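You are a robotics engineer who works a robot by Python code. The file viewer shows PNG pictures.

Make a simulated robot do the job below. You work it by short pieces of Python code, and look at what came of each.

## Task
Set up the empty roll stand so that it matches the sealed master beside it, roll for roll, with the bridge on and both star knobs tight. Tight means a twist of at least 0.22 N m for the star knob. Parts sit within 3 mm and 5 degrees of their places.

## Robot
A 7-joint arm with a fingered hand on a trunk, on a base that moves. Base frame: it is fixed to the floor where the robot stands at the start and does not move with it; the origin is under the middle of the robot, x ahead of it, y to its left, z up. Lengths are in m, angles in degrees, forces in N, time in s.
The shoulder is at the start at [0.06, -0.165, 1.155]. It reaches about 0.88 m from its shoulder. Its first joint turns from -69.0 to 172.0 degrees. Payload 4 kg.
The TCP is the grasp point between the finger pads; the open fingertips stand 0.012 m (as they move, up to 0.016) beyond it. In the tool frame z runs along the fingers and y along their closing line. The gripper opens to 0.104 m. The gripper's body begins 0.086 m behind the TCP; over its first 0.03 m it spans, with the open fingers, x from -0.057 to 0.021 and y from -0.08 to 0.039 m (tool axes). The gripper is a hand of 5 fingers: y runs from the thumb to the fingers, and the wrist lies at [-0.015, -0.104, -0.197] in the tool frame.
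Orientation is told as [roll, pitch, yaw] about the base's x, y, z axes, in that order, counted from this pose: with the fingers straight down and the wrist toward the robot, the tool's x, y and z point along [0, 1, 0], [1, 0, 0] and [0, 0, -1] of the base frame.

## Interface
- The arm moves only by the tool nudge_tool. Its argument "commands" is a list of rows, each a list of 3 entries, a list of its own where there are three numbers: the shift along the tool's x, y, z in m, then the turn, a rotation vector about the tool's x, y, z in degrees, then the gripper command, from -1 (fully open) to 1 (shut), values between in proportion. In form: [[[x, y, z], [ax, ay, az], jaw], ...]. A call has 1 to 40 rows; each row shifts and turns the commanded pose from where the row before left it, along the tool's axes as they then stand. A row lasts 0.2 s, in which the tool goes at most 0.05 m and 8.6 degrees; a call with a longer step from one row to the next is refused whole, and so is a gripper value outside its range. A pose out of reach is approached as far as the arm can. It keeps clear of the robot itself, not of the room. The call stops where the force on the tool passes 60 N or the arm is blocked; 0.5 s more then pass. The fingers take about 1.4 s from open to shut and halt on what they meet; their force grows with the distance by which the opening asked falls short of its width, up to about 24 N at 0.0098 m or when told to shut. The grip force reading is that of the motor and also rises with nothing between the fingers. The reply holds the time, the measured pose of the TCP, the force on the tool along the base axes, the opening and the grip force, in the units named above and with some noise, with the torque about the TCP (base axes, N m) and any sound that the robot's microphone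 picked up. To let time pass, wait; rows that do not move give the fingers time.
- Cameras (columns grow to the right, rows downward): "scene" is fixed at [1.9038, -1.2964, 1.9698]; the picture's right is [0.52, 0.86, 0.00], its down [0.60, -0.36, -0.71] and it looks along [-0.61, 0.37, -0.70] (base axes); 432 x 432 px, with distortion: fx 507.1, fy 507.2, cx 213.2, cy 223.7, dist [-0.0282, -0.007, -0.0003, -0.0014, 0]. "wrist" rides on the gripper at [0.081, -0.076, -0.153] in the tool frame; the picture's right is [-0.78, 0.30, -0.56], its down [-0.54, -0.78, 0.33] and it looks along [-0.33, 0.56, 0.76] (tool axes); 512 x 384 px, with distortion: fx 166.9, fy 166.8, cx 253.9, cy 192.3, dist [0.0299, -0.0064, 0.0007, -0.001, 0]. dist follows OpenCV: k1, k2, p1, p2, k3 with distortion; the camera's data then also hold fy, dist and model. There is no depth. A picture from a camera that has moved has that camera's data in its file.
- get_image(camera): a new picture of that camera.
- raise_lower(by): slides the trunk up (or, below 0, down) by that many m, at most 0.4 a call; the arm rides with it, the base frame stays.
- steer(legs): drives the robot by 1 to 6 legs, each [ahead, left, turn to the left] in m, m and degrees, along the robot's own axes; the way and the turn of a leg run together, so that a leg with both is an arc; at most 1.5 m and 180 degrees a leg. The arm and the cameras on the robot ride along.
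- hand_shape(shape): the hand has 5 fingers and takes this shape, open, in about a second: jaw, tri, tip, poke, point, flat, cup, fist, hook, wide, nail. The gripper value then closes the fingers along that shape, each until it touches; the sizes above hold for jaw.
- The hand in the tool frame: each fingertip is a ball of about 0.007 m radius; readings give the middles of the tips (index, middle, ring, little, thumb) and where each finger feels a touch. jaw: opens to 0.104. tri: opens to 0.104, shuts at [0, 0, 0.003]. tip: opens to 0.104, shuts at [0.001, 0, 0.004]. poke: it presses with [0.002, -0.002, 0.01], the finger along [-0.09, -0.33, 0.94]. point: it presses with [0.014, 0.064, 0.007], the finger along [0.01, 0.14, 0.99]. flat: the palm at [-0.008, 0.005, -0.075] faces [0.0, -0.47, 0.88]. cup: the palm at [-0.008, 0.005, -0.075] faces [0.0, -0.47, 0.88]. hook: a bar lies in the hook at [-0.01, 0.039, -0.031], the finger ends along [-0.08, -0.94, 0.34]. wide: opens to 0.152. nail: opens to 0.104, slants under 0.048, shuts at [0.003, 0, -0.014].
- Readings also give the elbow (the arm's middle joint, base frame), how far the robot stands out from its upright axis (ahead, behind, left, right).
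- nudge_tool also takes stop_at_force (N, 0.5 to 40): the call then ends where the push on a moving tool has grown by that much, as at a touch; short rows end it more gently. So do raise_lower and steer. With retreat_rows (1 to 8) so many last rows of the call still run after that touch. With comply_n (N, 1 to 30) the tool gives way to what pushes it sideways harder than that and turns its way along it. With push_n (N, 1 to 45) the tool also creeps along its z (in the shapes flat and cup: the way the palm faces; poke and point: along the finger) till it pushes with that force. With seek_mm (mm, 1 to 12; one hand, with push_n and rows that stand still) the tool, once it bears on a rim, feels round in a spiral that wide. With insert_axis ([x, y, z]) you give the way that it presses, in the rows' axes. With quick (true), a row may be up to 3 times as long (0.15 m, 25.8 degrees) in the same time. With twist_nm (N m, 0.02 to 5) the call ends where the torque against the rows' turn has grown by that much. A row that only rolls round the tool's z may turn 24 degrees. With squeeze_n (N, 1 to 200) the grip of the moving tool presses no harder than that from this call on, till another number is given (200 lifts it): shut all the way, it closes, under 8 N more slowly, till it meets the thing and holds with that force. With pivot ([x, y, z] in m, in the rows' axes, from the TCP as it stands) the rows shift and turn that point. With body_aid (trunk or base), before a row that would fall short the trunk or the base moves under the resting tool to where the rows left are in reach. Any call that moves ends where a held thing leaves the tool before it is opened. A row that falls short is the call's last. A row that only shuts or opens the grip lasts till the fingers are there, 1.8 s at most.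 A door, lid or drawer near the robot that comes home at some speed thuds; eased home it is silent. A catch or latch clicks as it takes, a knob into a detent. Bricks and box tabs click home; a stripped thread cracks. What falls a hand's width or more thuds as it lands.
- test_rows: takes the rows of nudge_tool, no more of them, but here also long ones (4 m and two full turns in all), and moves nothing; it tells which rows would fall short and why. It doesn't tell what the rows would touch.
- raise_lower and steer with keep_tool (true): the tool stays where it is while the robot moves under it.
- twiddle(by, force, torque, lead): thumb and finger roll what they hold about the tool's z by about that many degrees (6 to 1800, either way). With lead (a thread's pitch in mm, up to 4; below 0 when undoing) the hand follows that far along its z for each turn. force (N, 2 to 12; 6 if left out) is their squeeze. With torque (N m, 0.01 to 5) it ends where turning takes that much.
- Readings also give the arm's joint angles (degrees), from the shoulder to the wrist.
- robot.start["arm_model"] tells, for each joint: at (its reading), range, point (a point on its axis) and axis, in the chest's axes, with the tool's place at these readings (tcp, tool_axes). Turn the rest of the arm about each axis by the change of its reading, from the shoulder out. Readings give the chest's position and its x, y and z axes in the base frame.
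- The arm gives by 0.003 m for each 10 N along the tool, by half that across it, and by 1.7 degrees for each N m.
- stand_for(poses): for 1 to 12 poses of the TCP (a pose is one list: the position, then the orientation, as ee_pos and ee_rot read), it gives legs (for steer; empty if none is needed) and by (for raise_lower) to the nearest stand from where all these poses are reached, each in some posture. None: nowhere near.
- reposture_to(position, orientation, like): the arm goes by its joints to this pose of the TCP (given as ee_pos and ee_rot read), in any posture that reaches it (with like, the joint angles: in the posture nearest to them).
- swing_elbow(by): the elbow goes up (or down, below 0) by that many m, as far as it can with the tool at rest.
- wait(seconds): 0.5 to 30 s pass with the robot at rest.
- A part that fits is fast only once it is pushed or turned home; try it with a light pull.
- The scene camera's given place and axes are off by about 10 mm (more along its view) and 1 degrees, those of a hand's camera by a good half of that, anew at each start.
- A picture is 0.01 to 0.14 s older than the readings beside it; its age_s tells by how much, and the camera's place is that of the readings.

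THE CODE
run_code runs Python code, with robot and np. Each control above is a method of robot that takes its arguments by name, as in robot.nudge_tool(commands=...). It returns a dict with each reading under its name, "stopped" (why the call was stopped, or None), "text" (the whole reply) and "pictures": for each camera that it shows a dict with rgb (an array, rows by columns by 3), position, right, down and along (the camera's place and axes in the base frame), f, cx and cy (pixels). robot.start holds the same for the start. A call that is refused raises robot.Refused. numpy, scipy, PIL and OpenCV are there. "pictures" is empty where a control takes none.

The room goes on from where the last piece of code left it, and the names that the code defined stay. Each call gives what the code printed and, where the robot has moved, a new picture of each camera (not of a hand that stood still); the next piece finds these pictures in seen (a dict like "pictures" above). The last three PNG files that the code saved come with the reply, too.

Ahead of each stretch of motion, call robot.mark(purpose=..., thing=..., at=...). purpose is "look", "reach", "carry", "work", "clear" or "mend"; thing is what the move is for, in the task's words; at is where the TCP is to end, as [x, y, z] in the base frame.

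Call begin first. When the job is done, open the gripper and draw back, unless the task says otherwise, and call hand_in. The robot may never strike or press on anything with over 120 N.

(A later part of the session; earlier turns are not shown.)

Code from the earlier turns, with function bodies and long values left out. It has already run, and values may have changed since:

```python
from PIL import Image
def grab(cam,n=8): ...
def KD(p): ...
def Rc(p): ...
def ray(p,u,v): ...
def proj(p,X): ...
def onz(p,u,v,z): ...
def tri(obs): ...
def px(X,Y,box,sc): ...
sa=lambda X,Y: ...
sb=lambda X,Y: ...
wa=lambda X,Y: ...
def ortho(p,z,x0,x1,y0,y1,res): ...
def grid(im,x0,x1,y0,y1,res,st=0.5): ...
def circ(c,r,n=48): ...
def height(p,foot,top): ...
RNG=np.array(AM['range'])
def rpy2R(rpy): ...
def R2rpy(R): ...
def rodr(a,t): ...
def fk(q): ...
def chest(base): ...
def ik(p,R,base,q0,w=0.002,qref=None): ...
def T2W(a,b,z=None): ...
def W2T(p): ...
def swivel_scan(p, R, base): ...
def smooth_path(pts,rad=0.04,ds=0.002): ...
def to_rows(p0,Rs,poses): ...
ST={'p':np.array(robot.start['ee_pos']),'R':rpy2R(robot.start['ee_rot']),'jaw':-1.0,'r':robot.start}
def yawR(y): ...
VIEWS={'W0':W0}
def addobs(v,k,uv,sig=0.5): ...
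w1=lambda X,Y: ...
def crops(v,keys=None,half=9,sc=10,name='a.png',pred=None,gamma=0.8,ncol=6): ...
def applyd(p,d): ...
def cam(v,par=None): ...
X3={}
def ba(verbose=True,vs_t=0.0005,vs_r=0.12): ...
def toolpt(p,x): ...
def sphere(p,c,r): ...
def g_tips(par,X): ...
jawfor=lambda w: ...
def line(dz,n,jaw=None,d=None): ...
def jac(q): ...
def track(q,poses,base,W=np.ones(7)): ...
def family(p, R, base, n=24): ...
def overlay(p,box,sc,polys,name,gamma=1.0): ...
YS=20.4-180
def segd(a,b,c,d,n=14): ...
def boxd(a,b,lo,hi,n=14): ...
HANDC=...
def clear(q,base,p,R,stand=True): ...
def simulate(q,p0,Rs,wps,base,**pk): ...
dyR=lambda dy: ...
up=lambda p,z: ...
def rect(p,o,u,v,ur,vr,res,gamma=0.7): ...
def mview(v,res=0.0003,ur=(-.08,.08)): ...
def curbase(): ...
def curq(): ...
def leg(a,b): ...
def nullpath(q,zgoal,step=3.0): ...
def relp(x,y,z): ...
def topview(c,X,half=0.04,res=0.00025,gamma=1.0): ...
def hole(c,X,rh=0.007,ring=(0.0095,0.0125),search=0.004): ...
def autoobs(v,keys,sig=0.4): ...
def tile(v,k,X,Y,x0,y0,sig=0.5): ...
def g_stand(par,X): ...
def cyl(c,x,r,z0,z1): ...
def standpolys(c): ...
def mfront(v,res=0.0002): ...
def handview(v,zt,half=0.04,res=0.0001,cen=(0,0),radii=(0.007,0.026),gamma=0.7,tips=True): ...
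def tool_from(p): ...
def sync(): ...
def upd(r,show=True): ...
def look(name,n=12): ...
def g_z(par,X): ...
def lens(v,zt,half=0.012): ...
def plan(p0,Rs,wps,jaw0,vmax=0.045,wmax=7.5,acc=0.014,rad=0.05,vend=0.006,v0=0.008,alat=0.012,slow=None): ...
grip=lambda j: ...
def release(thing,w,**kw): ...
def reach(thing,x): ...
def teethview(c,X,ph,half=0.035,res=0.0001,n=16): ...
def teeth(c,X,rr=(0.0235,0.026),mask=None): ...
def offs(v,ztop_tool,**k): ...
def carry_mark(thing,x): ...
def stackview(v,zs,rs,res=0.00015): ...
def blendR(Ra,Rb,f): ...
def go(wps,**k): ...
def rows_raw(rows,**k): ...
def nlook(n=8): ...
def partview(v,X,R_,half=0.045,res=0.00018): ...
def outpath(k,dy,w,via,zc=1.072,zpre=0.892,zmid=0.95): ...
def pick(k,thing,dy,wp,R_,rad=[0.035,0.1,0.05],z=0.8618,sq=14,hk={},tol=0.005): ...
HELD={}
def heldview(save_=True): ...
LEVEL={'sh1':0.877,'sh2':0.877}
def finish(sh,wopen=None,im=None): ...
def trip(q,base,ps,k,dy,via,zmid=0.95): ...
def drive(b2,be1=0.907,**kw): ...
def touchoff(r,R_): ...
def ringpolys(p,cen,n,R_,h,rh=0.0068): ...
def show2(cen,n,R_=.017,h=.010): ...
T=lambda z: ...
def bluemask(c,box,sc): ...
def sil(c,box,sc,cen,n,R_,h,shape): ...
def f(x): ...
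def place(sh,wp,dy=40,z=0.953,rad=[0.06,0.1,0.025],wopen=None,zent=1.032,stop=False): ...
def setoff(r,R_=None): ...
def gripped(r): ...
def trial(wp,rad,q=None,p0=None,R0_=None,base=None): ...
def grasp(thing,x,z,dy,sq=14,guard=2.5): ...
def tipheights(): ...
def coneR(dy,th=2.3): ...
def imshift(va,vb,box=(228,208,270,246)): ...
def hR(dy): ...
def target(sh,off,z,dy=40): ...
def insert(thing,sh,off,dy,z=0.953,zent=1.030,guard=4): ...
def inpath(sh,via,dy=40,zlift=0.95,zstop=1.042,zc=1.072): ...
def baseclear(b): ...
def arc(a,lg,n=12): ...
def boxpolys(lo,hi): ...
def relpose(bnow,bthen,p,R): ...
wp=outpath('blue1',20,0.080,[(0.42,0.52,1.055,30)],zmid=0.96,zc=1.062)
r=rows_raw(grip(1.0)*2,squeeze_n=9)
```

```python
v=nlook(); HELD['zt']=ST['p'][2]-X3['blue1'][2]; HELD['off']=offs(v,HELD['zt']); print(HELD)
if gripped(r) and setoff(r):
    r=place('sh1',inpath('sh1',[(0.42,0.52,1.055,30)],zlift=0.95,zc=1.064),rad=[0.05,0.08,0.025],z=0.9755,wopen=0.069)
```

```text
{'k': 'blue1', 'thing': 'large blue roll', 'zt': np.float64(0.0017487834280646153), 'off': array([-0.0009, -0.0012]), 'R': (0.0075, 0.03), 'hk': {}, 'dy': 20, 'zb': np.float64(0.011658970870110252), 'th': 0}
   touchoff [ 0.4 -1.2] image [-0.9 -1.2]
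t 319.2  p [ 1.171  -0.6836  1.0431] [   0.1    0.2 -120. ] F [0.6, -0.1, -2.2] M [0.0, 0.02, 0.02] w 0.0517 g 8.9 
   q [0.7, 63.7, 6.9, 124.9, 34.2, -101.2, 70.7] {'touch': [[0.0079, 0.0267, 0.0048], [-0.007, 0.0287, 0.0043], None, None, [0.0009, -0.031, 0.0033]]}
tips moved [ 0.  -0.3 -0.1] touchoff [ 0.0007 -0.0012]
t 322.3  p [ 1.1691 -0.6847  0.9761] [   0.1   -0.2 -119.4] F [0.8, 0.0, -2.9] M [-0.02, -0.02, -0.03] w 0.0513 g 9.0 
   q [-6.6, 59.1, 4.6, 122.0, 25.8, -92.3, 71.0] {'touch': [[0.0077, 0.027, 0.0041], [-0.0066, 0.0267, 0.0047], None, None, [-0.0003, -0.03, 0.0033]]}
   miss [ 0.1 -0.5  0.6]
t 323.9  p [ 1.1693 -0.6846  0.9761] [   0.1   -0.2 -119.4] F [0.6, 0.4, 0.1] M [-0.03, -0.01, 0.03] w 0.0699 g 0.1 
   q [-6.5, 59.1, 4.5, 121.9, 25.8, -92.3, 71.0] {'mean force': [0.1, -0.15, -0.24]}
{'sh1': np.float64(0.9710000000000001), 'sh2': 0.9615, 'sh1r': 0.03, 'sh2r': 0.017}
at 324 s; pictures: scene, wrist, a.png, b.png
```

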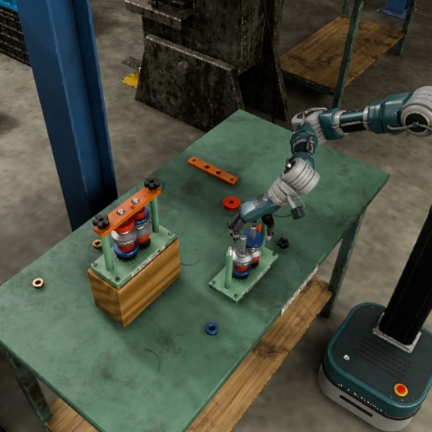

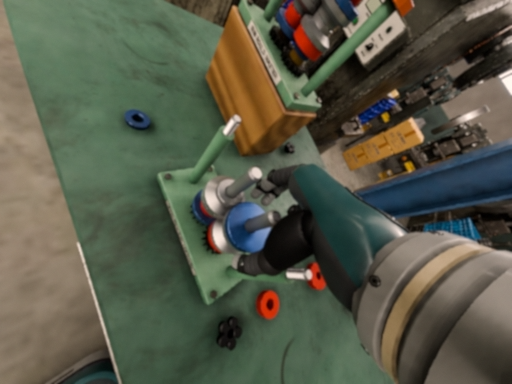

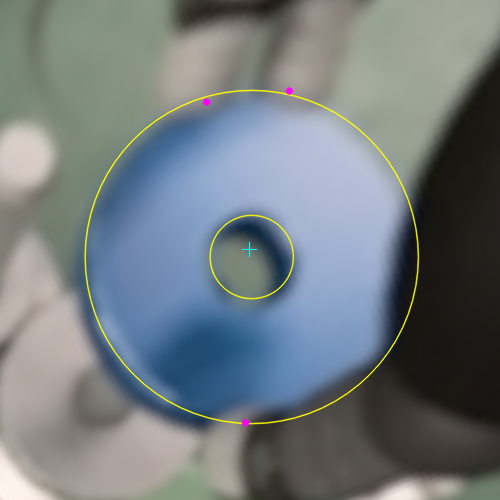

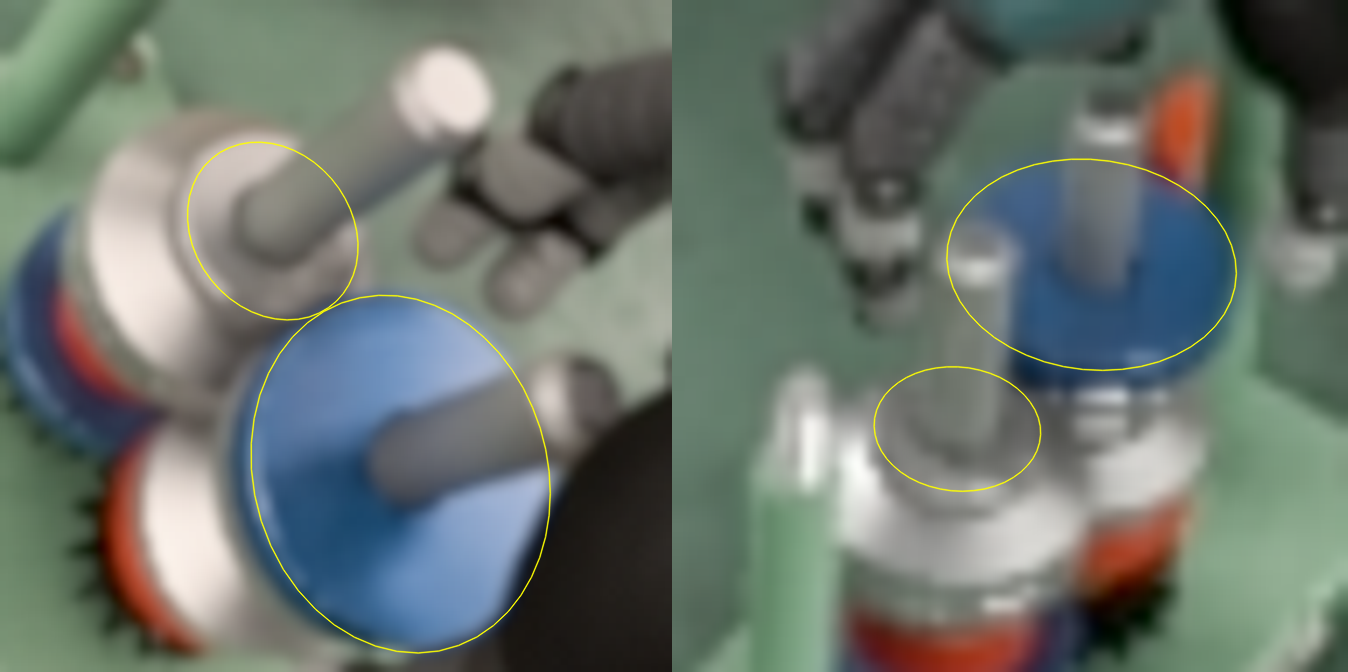

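```python
LEVEL['sh1']=0.9715
print(RNG, W2T(X3['blueS']))
for dy in (10,20,30,40):
  for dp in (25,30):
    wp=outpath('blueS',dy,0.054,[(0.545,0.87,1.06,dy)],zmid=0.96,zc=1.064)
    q,s=trial(wp,[0.035,0.06,0.05]); print(dy,s)
    q2,s=trial([(up(X3['blueS'],0.8613),dyR(dy),None)],0.01,q=q,p0=wp[-1][0],R0_=dyR(dy)); print('    down',s)
    t=target('sh2',np.zeros(2),1.042,dp)
    wp2=[(up(X3['blueS'],0.97),dyR(dy),None),(up(T2W(0.545,0.87),1.064),dyR((dp+dy)/2),None),(up(t,1.064),dyR(dp),None),(t,None,None),(up(t,0.973),None,None)]
    q3,s=trial(wp2,[0.05,0.05,0.025,0.003],q=q2,p0=up(X3['blueS'],0.8613),R0_=dyR(dy)); print('    back',dp,s)
v=nlook(); g=hole(cam(v),X3['blueS']); print(np.round((g-X3['blueS'])*1e3,1)); Image.fromarray(partview(v,g,(.0075,.017))).save('a.png')
```

```text
[[ -66.  170.]
 [ -23.  147.]
 [-147.  147.]
 [   2.  144.]
 [-164.  164.]
 [-115.  115.]
 [-172.  172.]] [0.5446 0.8861]
10 n16 q[ 50  25 -34  52   4 -90  88] margin 0 j6 maxj2 63 clear (0.034, 'h7-post2')
    down n3 q[ 50  23 -35  46   4 -85  90] margin 26 j6 maxj2 24 clear (0.066, 'h2-post2')
    back 25 n16 q[  15   54  -13  110   21 -103   81] margin 0 j6 maxj2 56 clear (0.037, 'h6-post2')
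10 n16 q[ 50  25 -34  52   4 -90  88] margin 0 j6 maxj2 63 clear (0.034, 'h7-post2')
    down n3 q[ 50  23 -35  46   4 -85  90] margin 26 j6 maxj2 24 clear (0.066, 'h2-post2')
    back 30 n16 q[ 13  56 -12 111  23 -99  78] margin 2 j6 maxj2 58 clear (0.037, 'h6-post2')
20 n16 q[ 47  28 -34  58   6 -86  81] margin 3 j6 maxj2 63 clear (0.034, 'h7-post2')
    down n3 q[ 46  27 -35  53   5 -82  82] margin 30 j6 maxj2 27 clear (0.068, 'h2-post2')
    back 25 n16 q[  15   54  -13  110   21 -103   81] margin 0 j6 maxj2 56 clear (0.037, 'h6-post2')
20 n16 q[ 47  28 -34  58   6 -86  81] margin 3 j6 maxj2 63 clear (0.034, 'h7-post2')
    down n3 q[ 46  27 -35  53   5 -82  82] margin 30 j6 maxj2 27 clear (0.068, 'h2-post2')
    back 30 n16 q[ 13  56 -12 111  22 -99  78] margin 3 j6 maxj2 58 clear (0.036, 'h6-post2')
30 n16 q[ 44  31 -33  63   9 -82  73] margin 7 j6 maxj2 63 clear (0.034, 'h7-post2')
    down n3 q[ 44  30 -34  58   8 -77  74] margin 34 j6 maxj2 30 clear (0.056, 'fa-post1')
    back 25 n16 q[  15   54  -12  110   20 -103   80] margin 0 j6 maxj2 55 clear (0.037, 'h6-post2')
30 n16 q[ 44  31 -33  63   9 -82  73] margin 7 j6 maxj2 63 clear (0.034, 'h7-post2')
    down n3 q[ 44  30 -34  58   8 -77  74] margin 34 j6 maxj2 30 clear (0.056, 'fa-post1')
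    back 30 n16 q[ 13  55 -11 111  22 -99  78] margin 4 j6 maxj2 57 clear (0.036, 'h6-post2')
40 n16 q[ 42  33 -32  66  12 -77  64] margin 10 j6 maxj2 63 clear (0.034, 'h7-post2')
    down n3 q[ 41  32 -33  62  11 -72  65] margin 39 j6 maxj2 33 clear (0.045, 'fa-post1')
    back 25 n16 q[  14   53  -12  110   20 -103   80] margin 0 j6 maxj2 55 clear (0.037, 'h6-post2')
40 n16 q[ 42  33 -32  66  12 -77  64] margin 10 j6 maxj2 63 clear (0.034, 'h7-post2')
    down n3 q[ 41  32 -33  62  11 -72  65] margin 39 j6 maxj2 33 clear (0.045, 'fa-post1')
    back 30 n16 q[ 12  55 -11 111  22 -99  77] margin 4 j6 maxj2 57 clear (0.036, 'h6-post2')
[0.  0.2 0. ]
at 324 s; pictures: a.png
```

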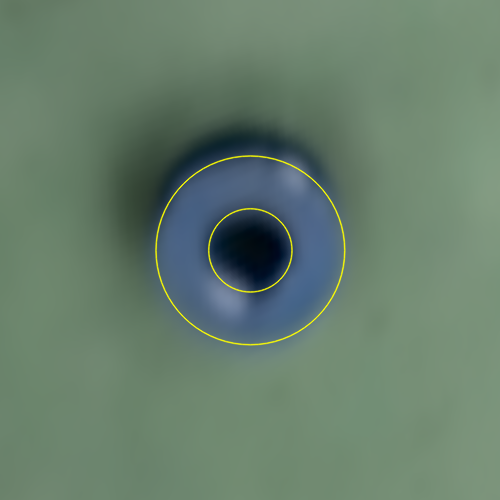

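```python
wp=outpath('blueS',32,0.052,[(0.545,0.87,1.06,32)],zmid=0.96,zc=1.062)
r=pick('blueS','small blue roll',32,wp,(.0075,.017),rad=[0.035,0.06,0.05],z=0.8613,sq=9)
if r and r['grasp_force']<7: r=rows_raw(grip(1.0)*2,squeeze_n=9)
if gripped(r): print(setoff(r), HELD, r['fingertips'])
```

```text
t 327.6  p [ 1.2914 -0.8857  0.8926] [   0.2   -0.  -127.7] F [-0.1, -0.1, -0.1] M [0.0, -0.04, -0.01] w 0.0526 g 0.0 
   q [43.6, 31.8, -32.3, 64.7, 8.9, -81.3, 71.0] {}
W93 found [ 1.4 -0.3  0. ]
t 329.7 stopped in row 4: the force on the tool changed by as much as was asked; the commanded pose now lies on the row's line, as far along as the tool got p [ 1.2941 -0.8848  0.8621] [   0.1   -0.  -127.7] F [0.1, 0.1, 0.8] M [0.0, -0.01, -0.02] w 0.0524 g 0.1 
   q [42.7, 30.6, -34.2, 60.5, 8.3, -76.9, 73.1] {}
t 330.8  p [ 1.293  -0.8852  0.8619] [   0.2   -0.  -127.6] F [0.1, -0.3, 1.5] M [0.01, 0.0, 0.03] w 0.0257 g 1.1 
   q [42.7, 30.5, -34.2, 60.6, 8.3, -77.0, 73.1] {'mean force': [0.08, 0.26, 0.94], 'touch': [[0.0056, 0.0165, 0.0074], [-0.006, 0.0134, 0.0041], None, None, [0.0025, -0.0214, 0.0071]]}
NO GRIP
W94 off [-1.6 -1.8] zt 0.0024
t 331.8  p [ 1.2924 -0.8852  0.8618] [   0.2   -0.1 -127.7] F [-1.1, 0.5, 1.0] M [-0.02, 0.03, 0.02] w 0.0233 g 8.8 
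   q [42.7, 30.5, -34.2, 60.6, 8.2, -77.0, 73.2] {'mean force': [-0.3, 0.18, 1.3], 'touch': [[0.0071, 0.0161, 0.0061], [-0.0056, 0.0138, 0.0044], None, None, [0.0001, -0.0184, 0.0029]]}
   touchoff [ 0.4 -1.1] image [-1.6 -1.8]
True {'k': 'blueS', 'thing': 'small blue roll', 'zt': np.float64(0.0024050459554941783), 'off': array([-0.0006, -0.0015]), 'R': (0.0075, 0.017), 'hk': {}, 'dy': 32, 'zb': np.float64(0.011905045955494242), 'th': 0} [[0.0091, 0.0184, 0.0047], [-0.0084, 0.0189, 0.0036], [-0.0247, -0.0069, -0.0612], [-0.0354, -0.0076, -0.0672], [0.0002, -0.023, 0.003]]
at 332 s; pictures: scene, wrist, a.png
```

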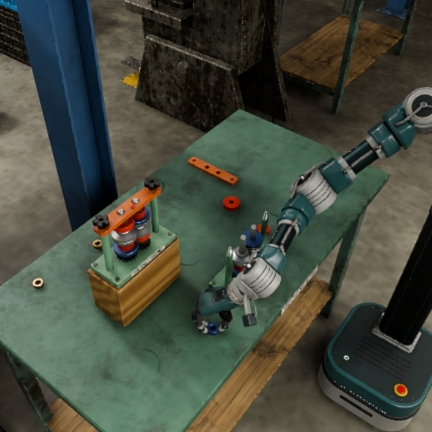

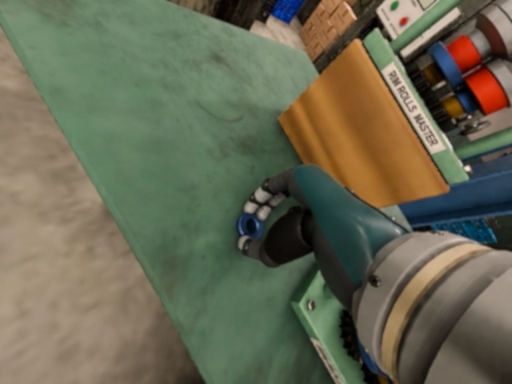

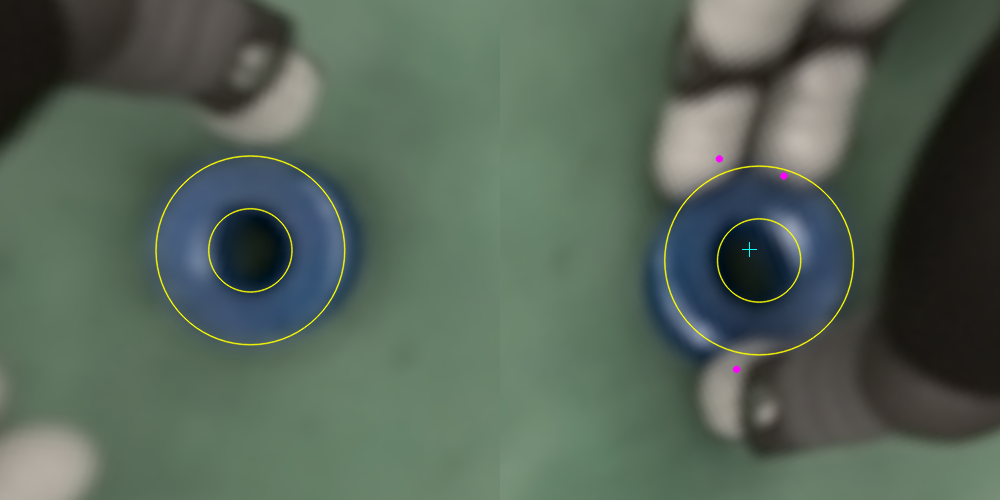

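```python
v=nlook(); HELD['zt']=ST['p'][2]-X3['blueS'][2]; HELD['off']=offs(v,HELD['zt']); print(HELD); setoff(r)
im0=handview(v,HELD['zt'],0.045,0.00018,cen=HELD['off'],radii=HELD['R']); Image.fromarray(im0).save('c.png')
r=place('sh2',inpath('sh2',[(0.545,0.87,1.064,32)],dy=32,zlift=0.97,zc=1.064),dy=32,rad=[0.05,0.05,0.025],z=0.975,stop=True); print(ST['r']['fingertips'])
```

```text
{'k': 'blueS', 'thing': 'small blue roll', 'zt': np.float64(0.00227854595886845), 'off': array([-0.0015, -0.0017]), 'R': (0.0075, 0.017), 'hk': {}, 'dy': 32, 'zb': np.float64(0.011905045955494242), 'th': 0}
   touchoff [ 0.4 -1.1] image [-1.5 -1.7]
t 335.0  p [ 1.188  -0.7269  1.0438] [  -0.2    0.3 -127.5] F [0.8, -1.3, -1.4] M [0.0, -0.03, -0.02] w 0.0223 g 9.4 
   q [20.1, 58.2, -9.0, 115.4, 27.9, -107.7, 73.1] {'touch': [[0.007, 0.0135, 0.0054], [-0.0065, 0.0136, 0.004], None, None, [0.0007, -0.0185, 0.0036]]}
tips moved [0.3 0.2 0.2] touchoff [ 0.0005 -0.0018]
CHECK
[[0.0102, 0.0192, 0.0057], [-0.0084, 0.0189, 0.0036], [-0.0244, -0.005, -0.0654], [-0.0369, -0.0054, -0.0696], [0.0002, -0.023, 0.003]]
at 335 s; pictures: scene, wrist, c.png, a.png
```

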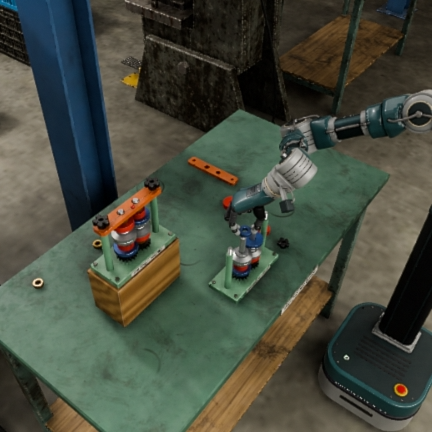

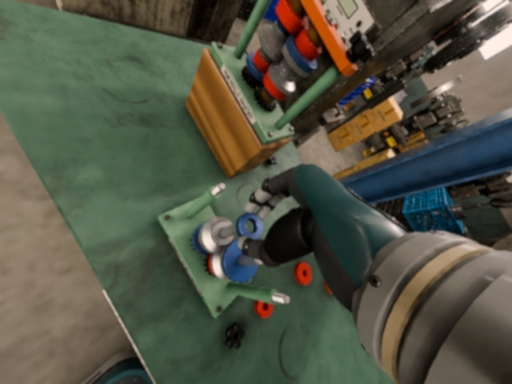

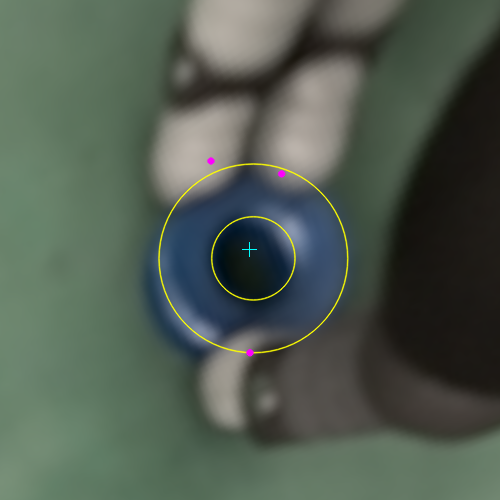

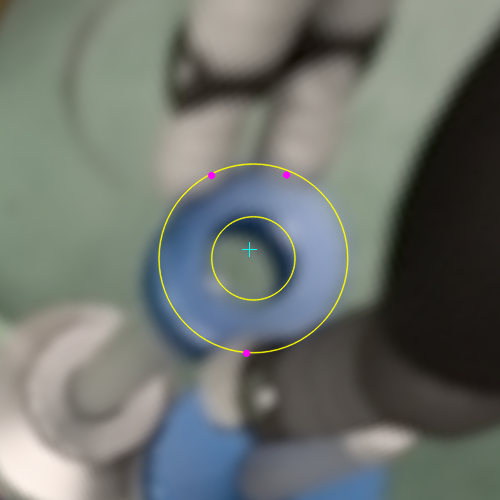

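```python
HELD['off']=np.array([-0.0002,-0.0016]); r=place('sh2',None,dy=32,z=0.975,wopen=0.043)
```

```text
tips moved [0. 0. 0.] touchoff [ 0.0005 -0.0018]
t 338.2  p [ 1.1844 -0.7297  0.9748] [  -0.2   -0.2 -127.6] F [2.5, -1.1, 0.0] M [0.02, -0.05, 0.0] w 0.0215 g 9.0 
   q [12.1, 56.4, -10.9, 112.0, 22.6, -97.9, 76.3] {'touch': [[0.0069, 0.0128, 0.0052], [-0.0063, 0.0145, 0.0041], None, None, [0.0017, -0.018, 0.0034]]}
   miss [-1.2 -0.9 -0.2]
t 339.7  p [ 1.1838 -0.7288  0.9735] [  -0.2   -0.1 -127.6] F [0.3, 0.3, 1.1] M [-0.03, -0.02, 0.01] w 0.0422 g 0.0 
   q [12.2, 56.4, -10.9, 111.9, 22.7, -98.0, 76.2] {'mean force': [0.85, -0.45, -0.22]}
{'sh1': 0.9715, 'sh2': np.float64(0.9710000000000001), 'sh1r': 0.03, 'sh2r': 0.017}
at 340 s; pictures: scene, wrist, a.png, b.png
```

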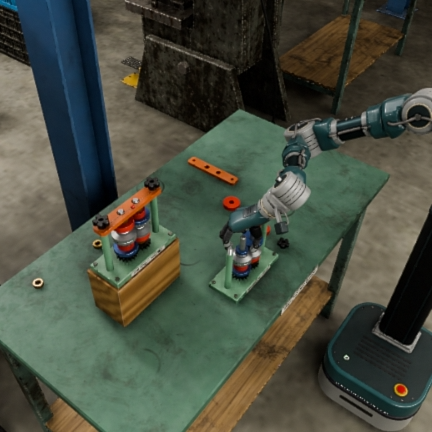

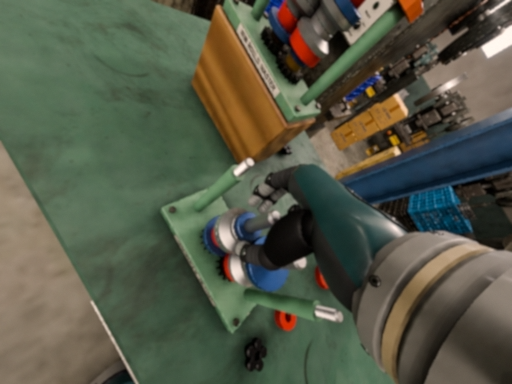

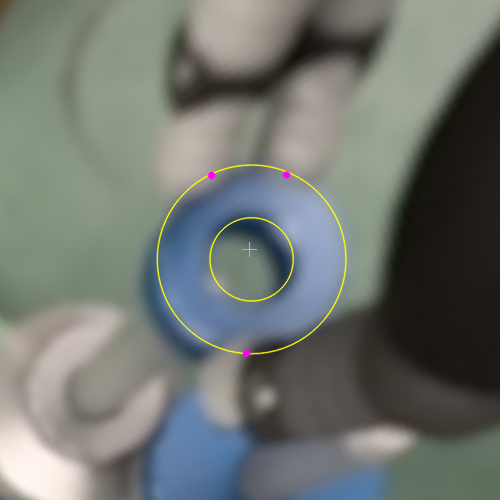

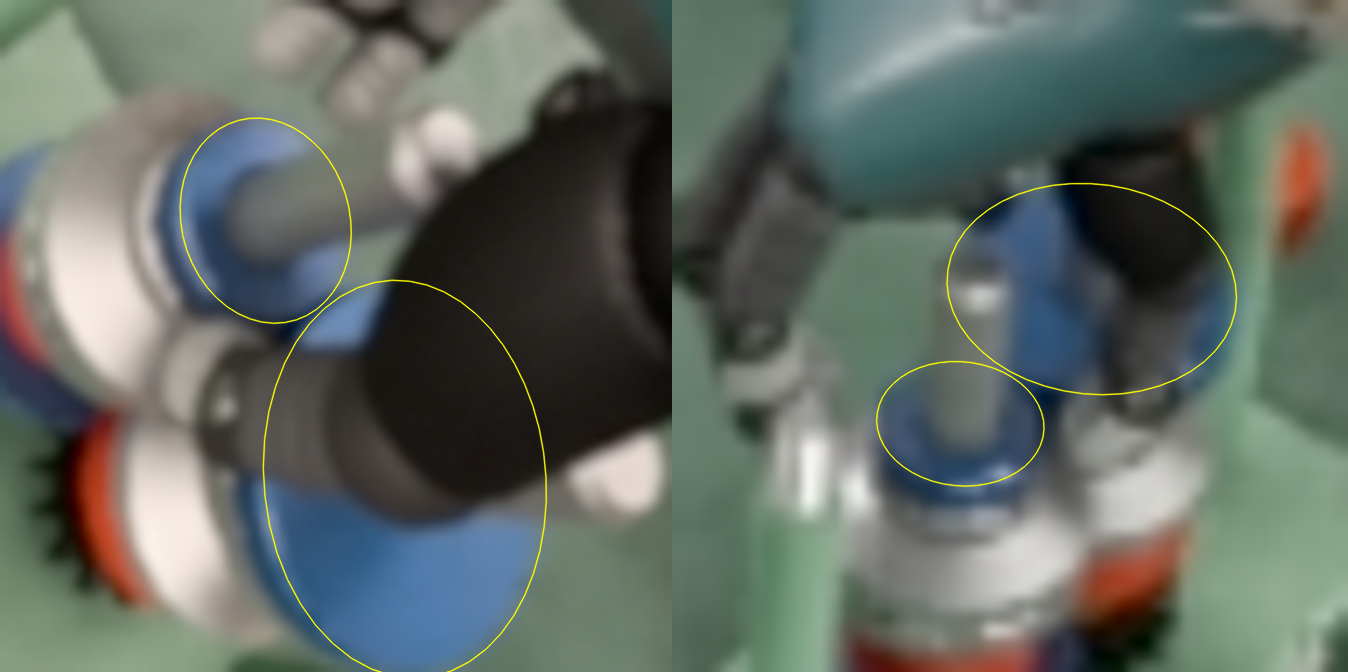

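```python
LEVEL['sh2']=0.9715
print(W2T(X3['redS1']),W2T(X3['redL1']),HANDC)
for dy in (20,30,40,50):
    wp=outpath('redS1',dy,0.060,[(0.45,0.53,1.06,dy)],zmid=0.96,zc=1.062)
    q,s=trial(wp,[0.03,0.05,0.05]); print(dy,s)
    q2,s=trial([(up(X3['redS1'],0.8635),dyR(dy),None)],0.01,q=q,p0=wp[-1][0],R0_=dyR(dy)); print('    down',s)
    t=target('sh1',np.zeros(2),1.042,40)
    wp2=[(up(X3['redS1'],0.97),dyR(dy),None),(up(T2W(0.456,0.53),1.064),dyR((40+dy)/2),None),(up(t,1.064),dyR(40),None),(t,None,None),(up(t,0.985),None,None)]
    q3,s=trial(wp2,[0.05,0.05,0.025,0.003],q=q2,p0=up(X3['redS1'],0.8635),R0_=dyR(dy)); print('    back',s)
```

```text
[0.4534 0.5109] [0.3085 0.4782] [((-0.015, -0.104, -0.197), (-0.015, -0.06, -0.14), 0.043), ((0, -0.05, -0.13), (0, 0.015, -0.085), 0.026), ((-0.035, -0.05, -0.13), (-0.035, 0.015, -0.085), 0.024), ((0, -0.035, -0.09), (0, -0.045, -0.045), 0.02), ((0, -0.045, -0.045), (0, -0.042, 0), 0.011), ((0.009, 0.02, -0.08), (0.009, 0.05, -0.03), 0.011), ((0.009, 0.05, -0.03), (0.009, 0.042, 0), 0.009), ((-0.009, 0.05, -0.03), (-0.009, 0.042, 0), 0.009), ((-0.03, 0.025, -0.04), (-0.03, -0.008, -0.055), 0.014), ((-0.043, 0.02, -0.05), (-0.037, -0.008, -0.06), 0.01), ((0.081, -0.076, -0.153), (0.03, -0.08, -0.16), 0.025)]
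20 n15 q[-36  37  26 127   9 -88  74] margin 1 j6 maxj2 63 clear (0.027, 'h4-post1')
    down n3 q[-36  36  22 123   6 -84  75] margin 18 j4 maxj2 36 clear (0.032, 'h10-post1')
    back n15 q[ -7  65   2 122  30 -90  76] margin 6 j4 maxj2 69 clear (0.033, 'h10-post1')
30 n15 q[-38  33  30 127  11 -80  61] margin 7 j6 maxj2 64 clear (0.027, 'h4-post1')
    down n3 q[-37  31  27 124   8 -76  62] margin 17 j4 maxj2 32 clear (0.048, 'h10-post1')
    back n15 q[ -7  63   3 122  29 -91  74] margin 6 j4 maxj2 67 clear (0.033, 'h4-post1')
40 n15 q[-38  29  34 127  16 -74  47] margin 7 j4 maxj2 64 clear (0.028, 'h4-post1')
    down n3 q[-38  28  31 123  13 -70  47] margin 18 j4 maxj2 28 clear (0.062, 'h1-post1')
    back n15 q[ -7  61   4 122  28 -92  72] margin 6 j4 maxj2 65 clear (0.033, 'h4-post1')
50 n15 q[-38  26  38 126  23 -69  32] margin 8 j6 maxj2 64 clear (0.029, 'h4-post1')
    down n3 q[-38  25  35 122  21 -65  31] margin 19 j4 maxj2 25 clear (0.059, 'h1-post1')
    back n15 q[ -6  59   5 122  27 -93  70] margin 7 j4 maxj2 63 clear (0.033, 'h4-post1')
at 340 s; pictures: none, as the robot has not moved
```

```python
wp=outpath('redS1',40,0.060,[(0.45,0.53,1.06,40)],zmid=0.96,zc=1.064)
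r=pick('redS1','small red roll',40,wp,(.0075,.020),rad=[0.028,0.06,0.05],z=0.8635,sq=12)
if r and r['grasp_force']<9: r=rows_raw(grip(1.0)*2,squeeze_n=12)
if gripped(r) and setoff(r):
    Image.open('a.png').save('c.png')
    r=place('sh1',inpath('sh1',[(0.456,0.53,1.064,40)],zlift=0.97,zc=1.066),rad=[0.05,0.05,0.025],z=0.9862,wopen=0.050,zent=1.036)
```

```text
t 343.8  p [ 1.0758 -0.5652  0.8923] [  -0.1    0.2 -119.5] F [0.3, 0.9, -1.2] M [0.02, 0.0, 0.02] w 0.0594 g 0.1 
   q [-39.5, 31.5, 33.3, 127.4, 16.3, -74.0, 49.3] {}
W99 found [1.4 0.1 0. ]
t 345.4  p [ 1.077  -0.5646  0.8637] [  -0.2    0.3 -119.5] F [0.6, -0.8, 0.4] M [-0.01, -0.05, 0.02] w 0.0594 g 0.1 
   q [-39.0, 30.1, 30.0, 124.0, 13.2, -70.0, 50.0] {}
t 347.6  p [ 1.0774 -0.5646  0.8633] [  -0.2    0.2 -119.6] F [-0.2, 0.1, -0.1] M [-0.04, -0.01, 0.04] w 0.0309 g 11.5 
   q [-38.9, 30.0, 29.9, 124.0, 13.0, -70.0, 50.0] {'mean force': [0.04, -0.19, -0.04], 'touch': [[0.0069, 0.0164, 0.0033], [-0.0055, 0.0177, 0.0033], None, None, [-0.0005, -0.0195, 0.0034]]}
W100 off [-0.1 -2.1] zt -0.0027
   touchoff [ 0.1 -0.7] image [-0.1 -2.1]
t 351.2  p [ 1.1686 -0.6836  1.0406] [   0.3   -0.3 -119.5] F [0.1, 0.2, -1.4] M [-0.01, 0.0, -0.02] w 0.0307 g 12.2 
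   q [-4.6, 71.2, 6.9, 125.3, 38.3, -95.2, 76.8] {'touch': [[0.007, 0.0171, 0.0044], [-0.0059, 0.0179, 0.0035], None, None, [-0.0003, -0.0197, 0.0028]]}
tips moved [0. 0. 0.] touchoff [ 0.0001 -0.0006]
t 353.8  p [ 1.1698 -0.6836  0.9882] [   0.2   -0.2 -119.6] F [2.0, 0.1, -0.4] M [-0.02, 0.01, 0.0] w 0.0299 g 11.9 
   q [-6.9, 67.0, 1.7, 122.6, 30.9, -89.9, 77.8] {'touch': [[0.0068, 0.017, 0.0035], [-0.0055, 0.0176, 0.0039], None, None, [-0.0004, -0.0199, 0.0031]]}
   miss [1.1 0.6 2. ]
t 355.6  p [ 1.1694 -0.6842  0.9885] [   0.3   -0.2 -119.6] F [-0.4, 0.3, -0.3] M [0.02, 0.02, 0.0] w 0.0498 g 0.3 
   q [-7.1, 67.1, 1.9, 122.7, 30.9, -89.9, 77.8] {'mean force': [0.48, -0.22, -0.2]}
{'sh1': np.float64(0.9875), 'sh2': 0.9715, 'sh1r': 0.02, 'sh2r': 0.017}
at 356 s; pictures: scene, wrist, c.png, a.png, b.png
```

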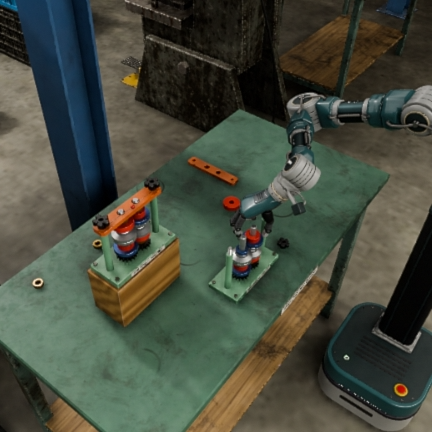

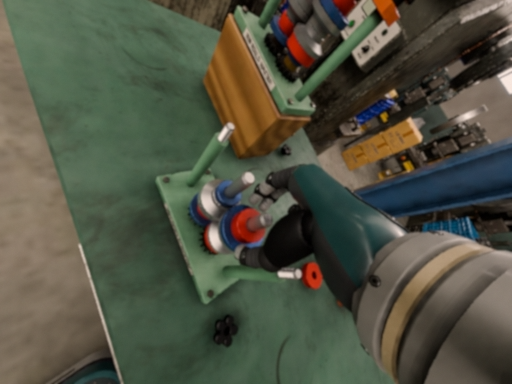

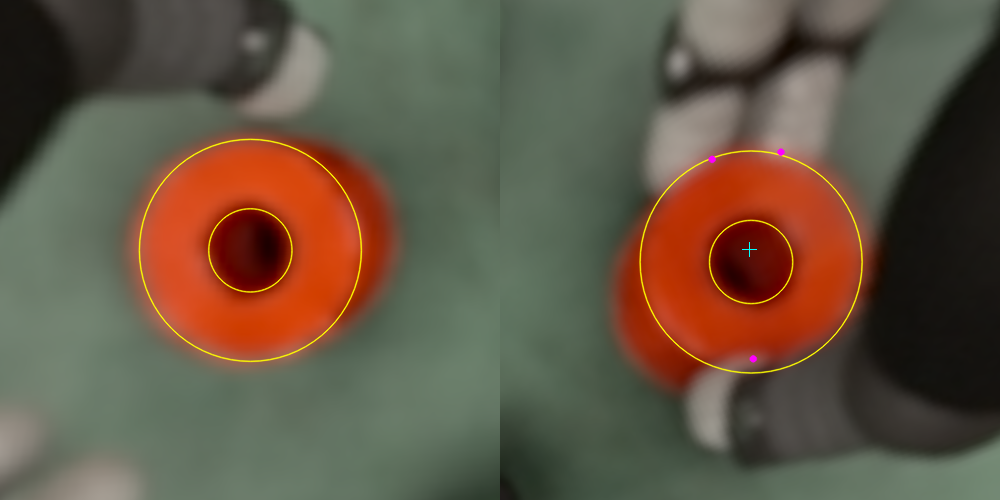

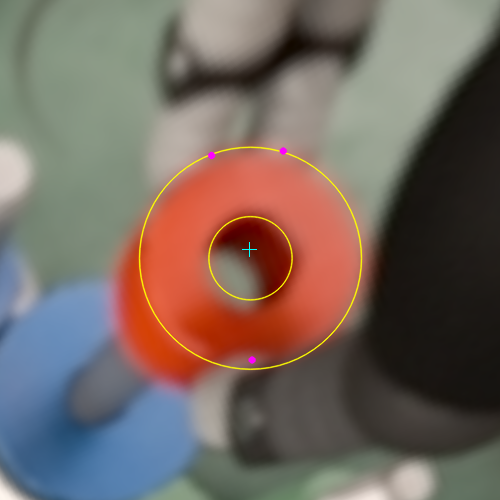

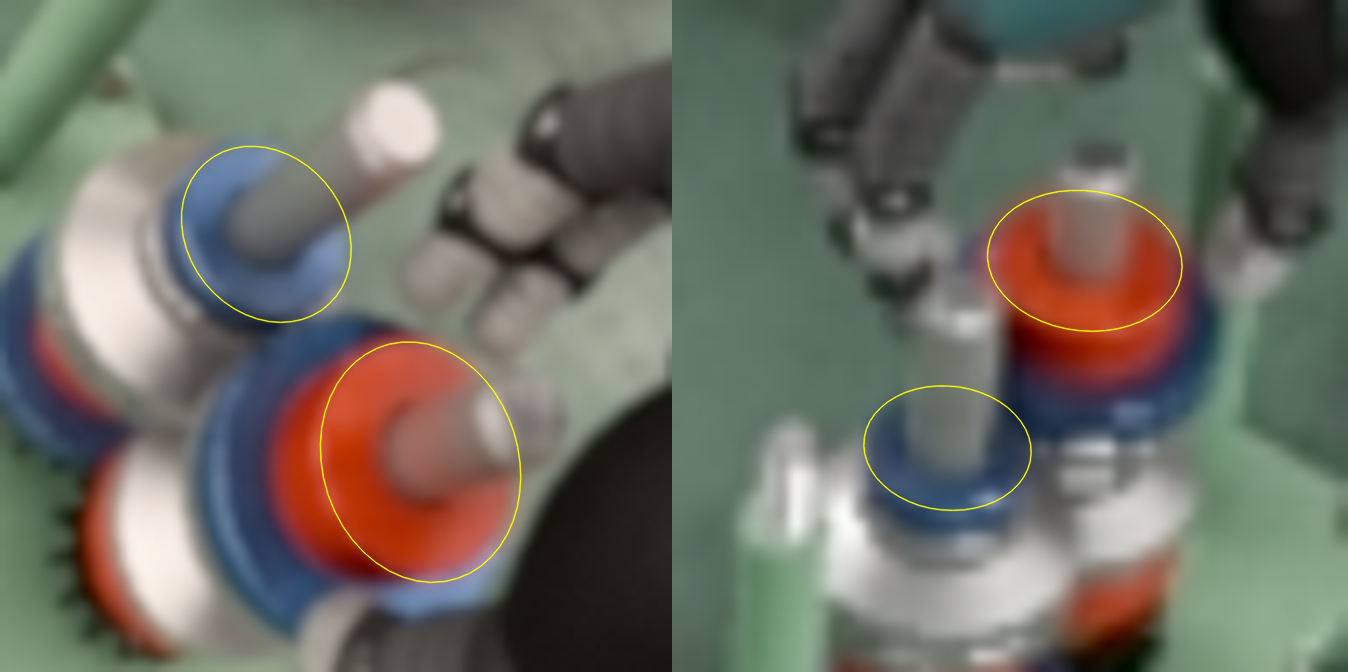

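```python
for dy in (30,40):
    wp=outpath('redL1',dy,0.075,[(0.36,0.52,1.05,dy)],zmid=0.96,zc=1.06)
    q,s=trial(wp,[0.03,0.08,0.05]); print(dy,s)
    q2,s=trial([(up(X3['redL1'],0.8635),dyR(dy),None)],0.01,q=q,p0=wp[-1][0],R0_=dyR(dy)); print('    down',s)
    t=target('sh2',np.zeros(2),1.042,36)
    wp2=[(up(X3['redL1'],0.97),dyR(dy),None),(up(T2W(0.38,0.56),1.064),dyR((36+dy)/2),None),(up(t,1.066),dyR(36),None),(t,None,None),(up(t,0.985),None,None)]
    q3,s=trial(wp2,[0.05,0.08,0.025,0.003],q=q2,p0=up(X3['redL1'],0.8635),R0_=dyR(dy)); print('    back',s)
```

```text
30 n14 q[-37  34  49 108  27 -68  38] margin 16 j6 maxj2 70 clear (0.022, 'h4-post1')
    down n3 q[-36  32  46 104  25 -64  38] margin 29 j1 maxj2 33 clear (0.088, 'h10-post1')
    back n16 q[ 14  65 -17 113  30 -92  80] margin 14 j6 maxj2 76 clear (0.037, 'h4-post1')
40 n14 q[-37  32  51 106  34 -64  24] margin 17 j4 maxj2 70 clear (0.022, 'h4-post1')
    down n3 q[-36  31  48 103  32 -60  23] margin 29 j1 maxj2 31 clear (0.1, 'h10-post1')
    back n16 q[ 14  64 -16 113  30 -93  79] margin 13 j6 maxj2 74 clear (0.037, 'h4-post1')
at 356 s; pictures: none, as the robot has not moved
```

```python
wp=outpath('redL1',36,0.075,[(0.36,0.52,1.058,36)],zmid=0.96,zc=1.064)
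r=pick('redL1','large red roll',36,wp,(.0075,.0275),rad=[0.03,0.08,0.05],z=0.8635,sq=12)
if r and r['grasp_force']<9: r=rows_raw(grip(1.0)*2,squeeze_n=12)
if gripped(r) and setoff(r):
    Image.open('a.png').save('c.png')
    r=place('sh2',inpath('sh2',[(0.38,0.56,1.064,36)],dy=36,zlift=0.97,zc=1.066),dy=36,rad=[0.05,0.08,0.025],z=0.9855,wopen=0.064,zent=1.036)
```

```text
t 359.9  p [ 0.9277 -0.5832  0.8948] [   0.1    0.2 -123.4] F [0.5, -0.2, -0.3] M [0.02, -0.01, -0.01] w 0.0774 g 0.1 
   q [-36.7, 32.3, 51.1, 107.5, 31.0, -66.4, 28.7] {}
W103 found [ 1.2 -0.3  0. ]
t 361.5  p [ 0.9294 -0.5854  0.8628] [   0.2   -0.  -123.5] F [-0.9, 0.3, 1.5] M [-0.02, 0.1, 0.01] w 0.0771 g 0.2 
   q [-34.9, 30.6, 47.6, 104.2, 28.2, -62.3, 28.5] {'touch': [None, [-0.0135, 0.045, 0.0111], None, None, None]}
t 363.0  p [ 0.9311 -0.5852  0.8622] [  -0.1   -0.1 -123.7] F [-0.5, -0.1, 3.1] M [-0.04, 0.0, 0.06] w 0.0513 g 0.1 
   q [-34.7, 30.5, 47.5, 104.3, 27.6, -62.3, 28.8] {'mean force': [-0.34, -0.44, 2.45], 'touch': [None, [-0.0112, 0.0271, 0.0098], None, None, [0.0024, -0.0385, 0.0106]]}
NO GRIP
W104 off [-0.8 -3.4] zt -0.0038
t 364.0  p [ 0.9308 -0.5854  0.8622] [  -0.    -0.1 -123.7] F [1.1, -0.2, 1.4] M [-0.09, 0.04, 0.0] w 0.0443 g 12.0 
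   q [-34.7, 30.5, 47.5, 104.2, 27.7, -62.3, 28.7] {'mean force': [0.04, -0.26, 2.9], 'touch': [[0.0077, 0.0222, 0.0054], [-0.0078, 0.0231, 0.0061], None, None, [0.0015, -0.0298, 0.0025]]}
   touchoff [ 0.7 -3. ] image [-0.8 -3.4]
t 368.2  p [ 1.1834 -0.7306  1.0406] [  -0.1    0.  -123.8] F [0.6, -0.1, -2.1] M [-0.03, -0.01, 0.01] w 0.0443 g 12.2 
   q [20.4, 66.9, -15.5, 115.0, 35.1, -98.6, 77.1] {'touch': [[0.0077, 0.0218, 0.0031], [-0.0059, 0.0236, 0.0042], None, None, [0.0011, -0.0295, 0.0026]]}
tips moved [ 0.8 -0.1  0.1] touchoff [ 0.001 -0.003]
t 370.9  p [ 1.1847 -0.7313  0.9836] [  -0.1   -0.1 -123.7] F [-0.9, -1.5, -0.6] M [0.01, 0.02, 0.01] w 0.0441 g 12.3 
   q [15.7, 65.6, -18.8, 113.1, 30.6, -92.5, 80.5] {'touch': [[0.0081, 0.0232, 0.0043], [-0.0053, 0.0235, 0.0047], None, None, [0.0003, -0.0285, 0.0023]]}
   miss [-0.  -1.2 -1.9]
t 372.4  p [ 1.186  -0.7306  0.9854] [  -0.1    0.  -123.7] F [-0.4, 0.2, -0.9] M [0.03, 0.01, 0.02] w 0.0646 g 0.1 
   q [15.8, 65.6, -18.8, 113.1, 30.7, -92.5, 80.5] {'mean force': [0.06, -0.7, -0.58]}
{'sh1': np.float64(0.9875), 'sh2': np.float64(0.9875), 'sh1r': 0.02, 'sh2r': 0.0275}
at 372 s; pictures: scene, wrist, c.png, a.png, b.png
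```

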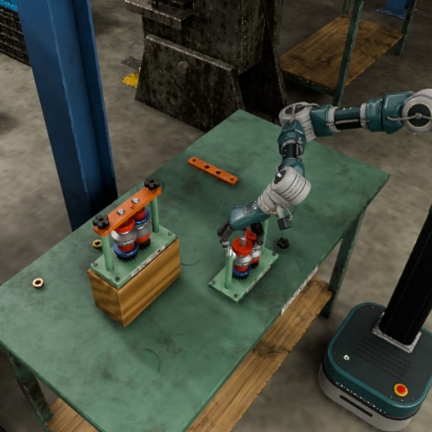

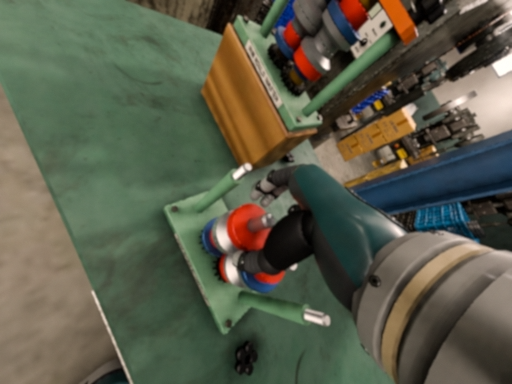

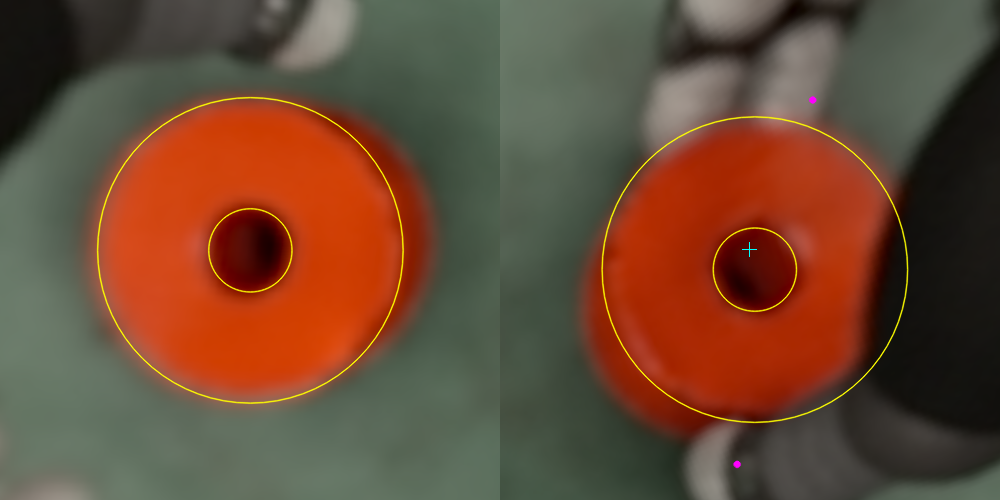

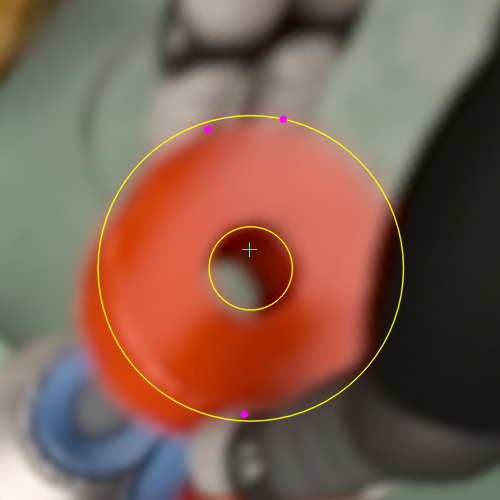

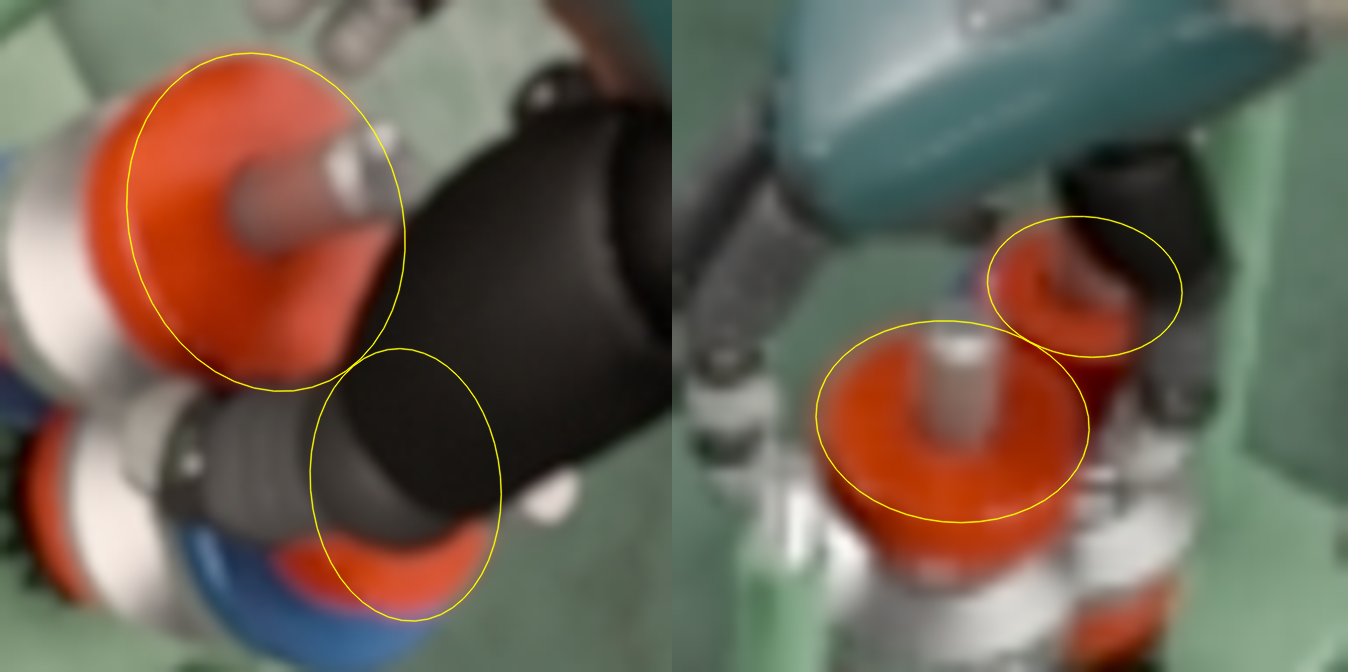

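```python
print(curbase(), W2T(curbase()), YS, curq())
print(robot.start['arm_model'])
S=grab('scene',6); VIEWS['Sx']=S
Image.fromarray(S['rgb'] if isinstance(S,dict) else S).resize((1296,1296),Image.LANCZOS).save('a.png')
```

```text
(1.3942, -0.1367, np.float64(-68.72843183216726), 1.2846) [0.901  0.2207] -159.6 [ 15.8  65.6 -18.8 113.1  30.7 -92.5  80.5]
{'at': [-19.04, 58.27, 69.82, 128.99, 82.18, -108.02, 9.04], 'range': [[-66.0, 170.0], [-23.0, 147.0], [-147.0, 147.0], [2.0, 144.0], [-164.0, 164.0], [-115.0, 115.0], [-172.0, 172.0]], 'point': [[0.0595, -0.0905, 0.0003], [0.0595, -0.1605, 0.0006], [0.042, -0.2474, -0.0498], [0.0129, -0.4601, -0.1545], [0.0753, -0.4637, -0.0709], [0.198, -0.43, 0.1057], [0.2311, -0.4303, 0.0617]], 'axis': [[0.0, -1.0, 0.0039], [-0.9454, 0.0013, 0.3258], [-0.1713, -0.8525, -0.4939], [-0.7918, -0.1792, 0.5839], [0.5635, 0.1548, 0.8115], [0.1258, -0.9869, 0.1009], [0.6021, -0.0048, -0.7984]], 'slides': [False, False, False, False, False, False, False], 'tcp': [0.3025, -0.4162, -0.0916], 'tool_axes': [[-0.0004, 1.0, -0.0063], [1.0, 0.0004, 0.0004], [0.0004, -0.0063, -1.0]]}
at 372 s; pictures: a.png
```

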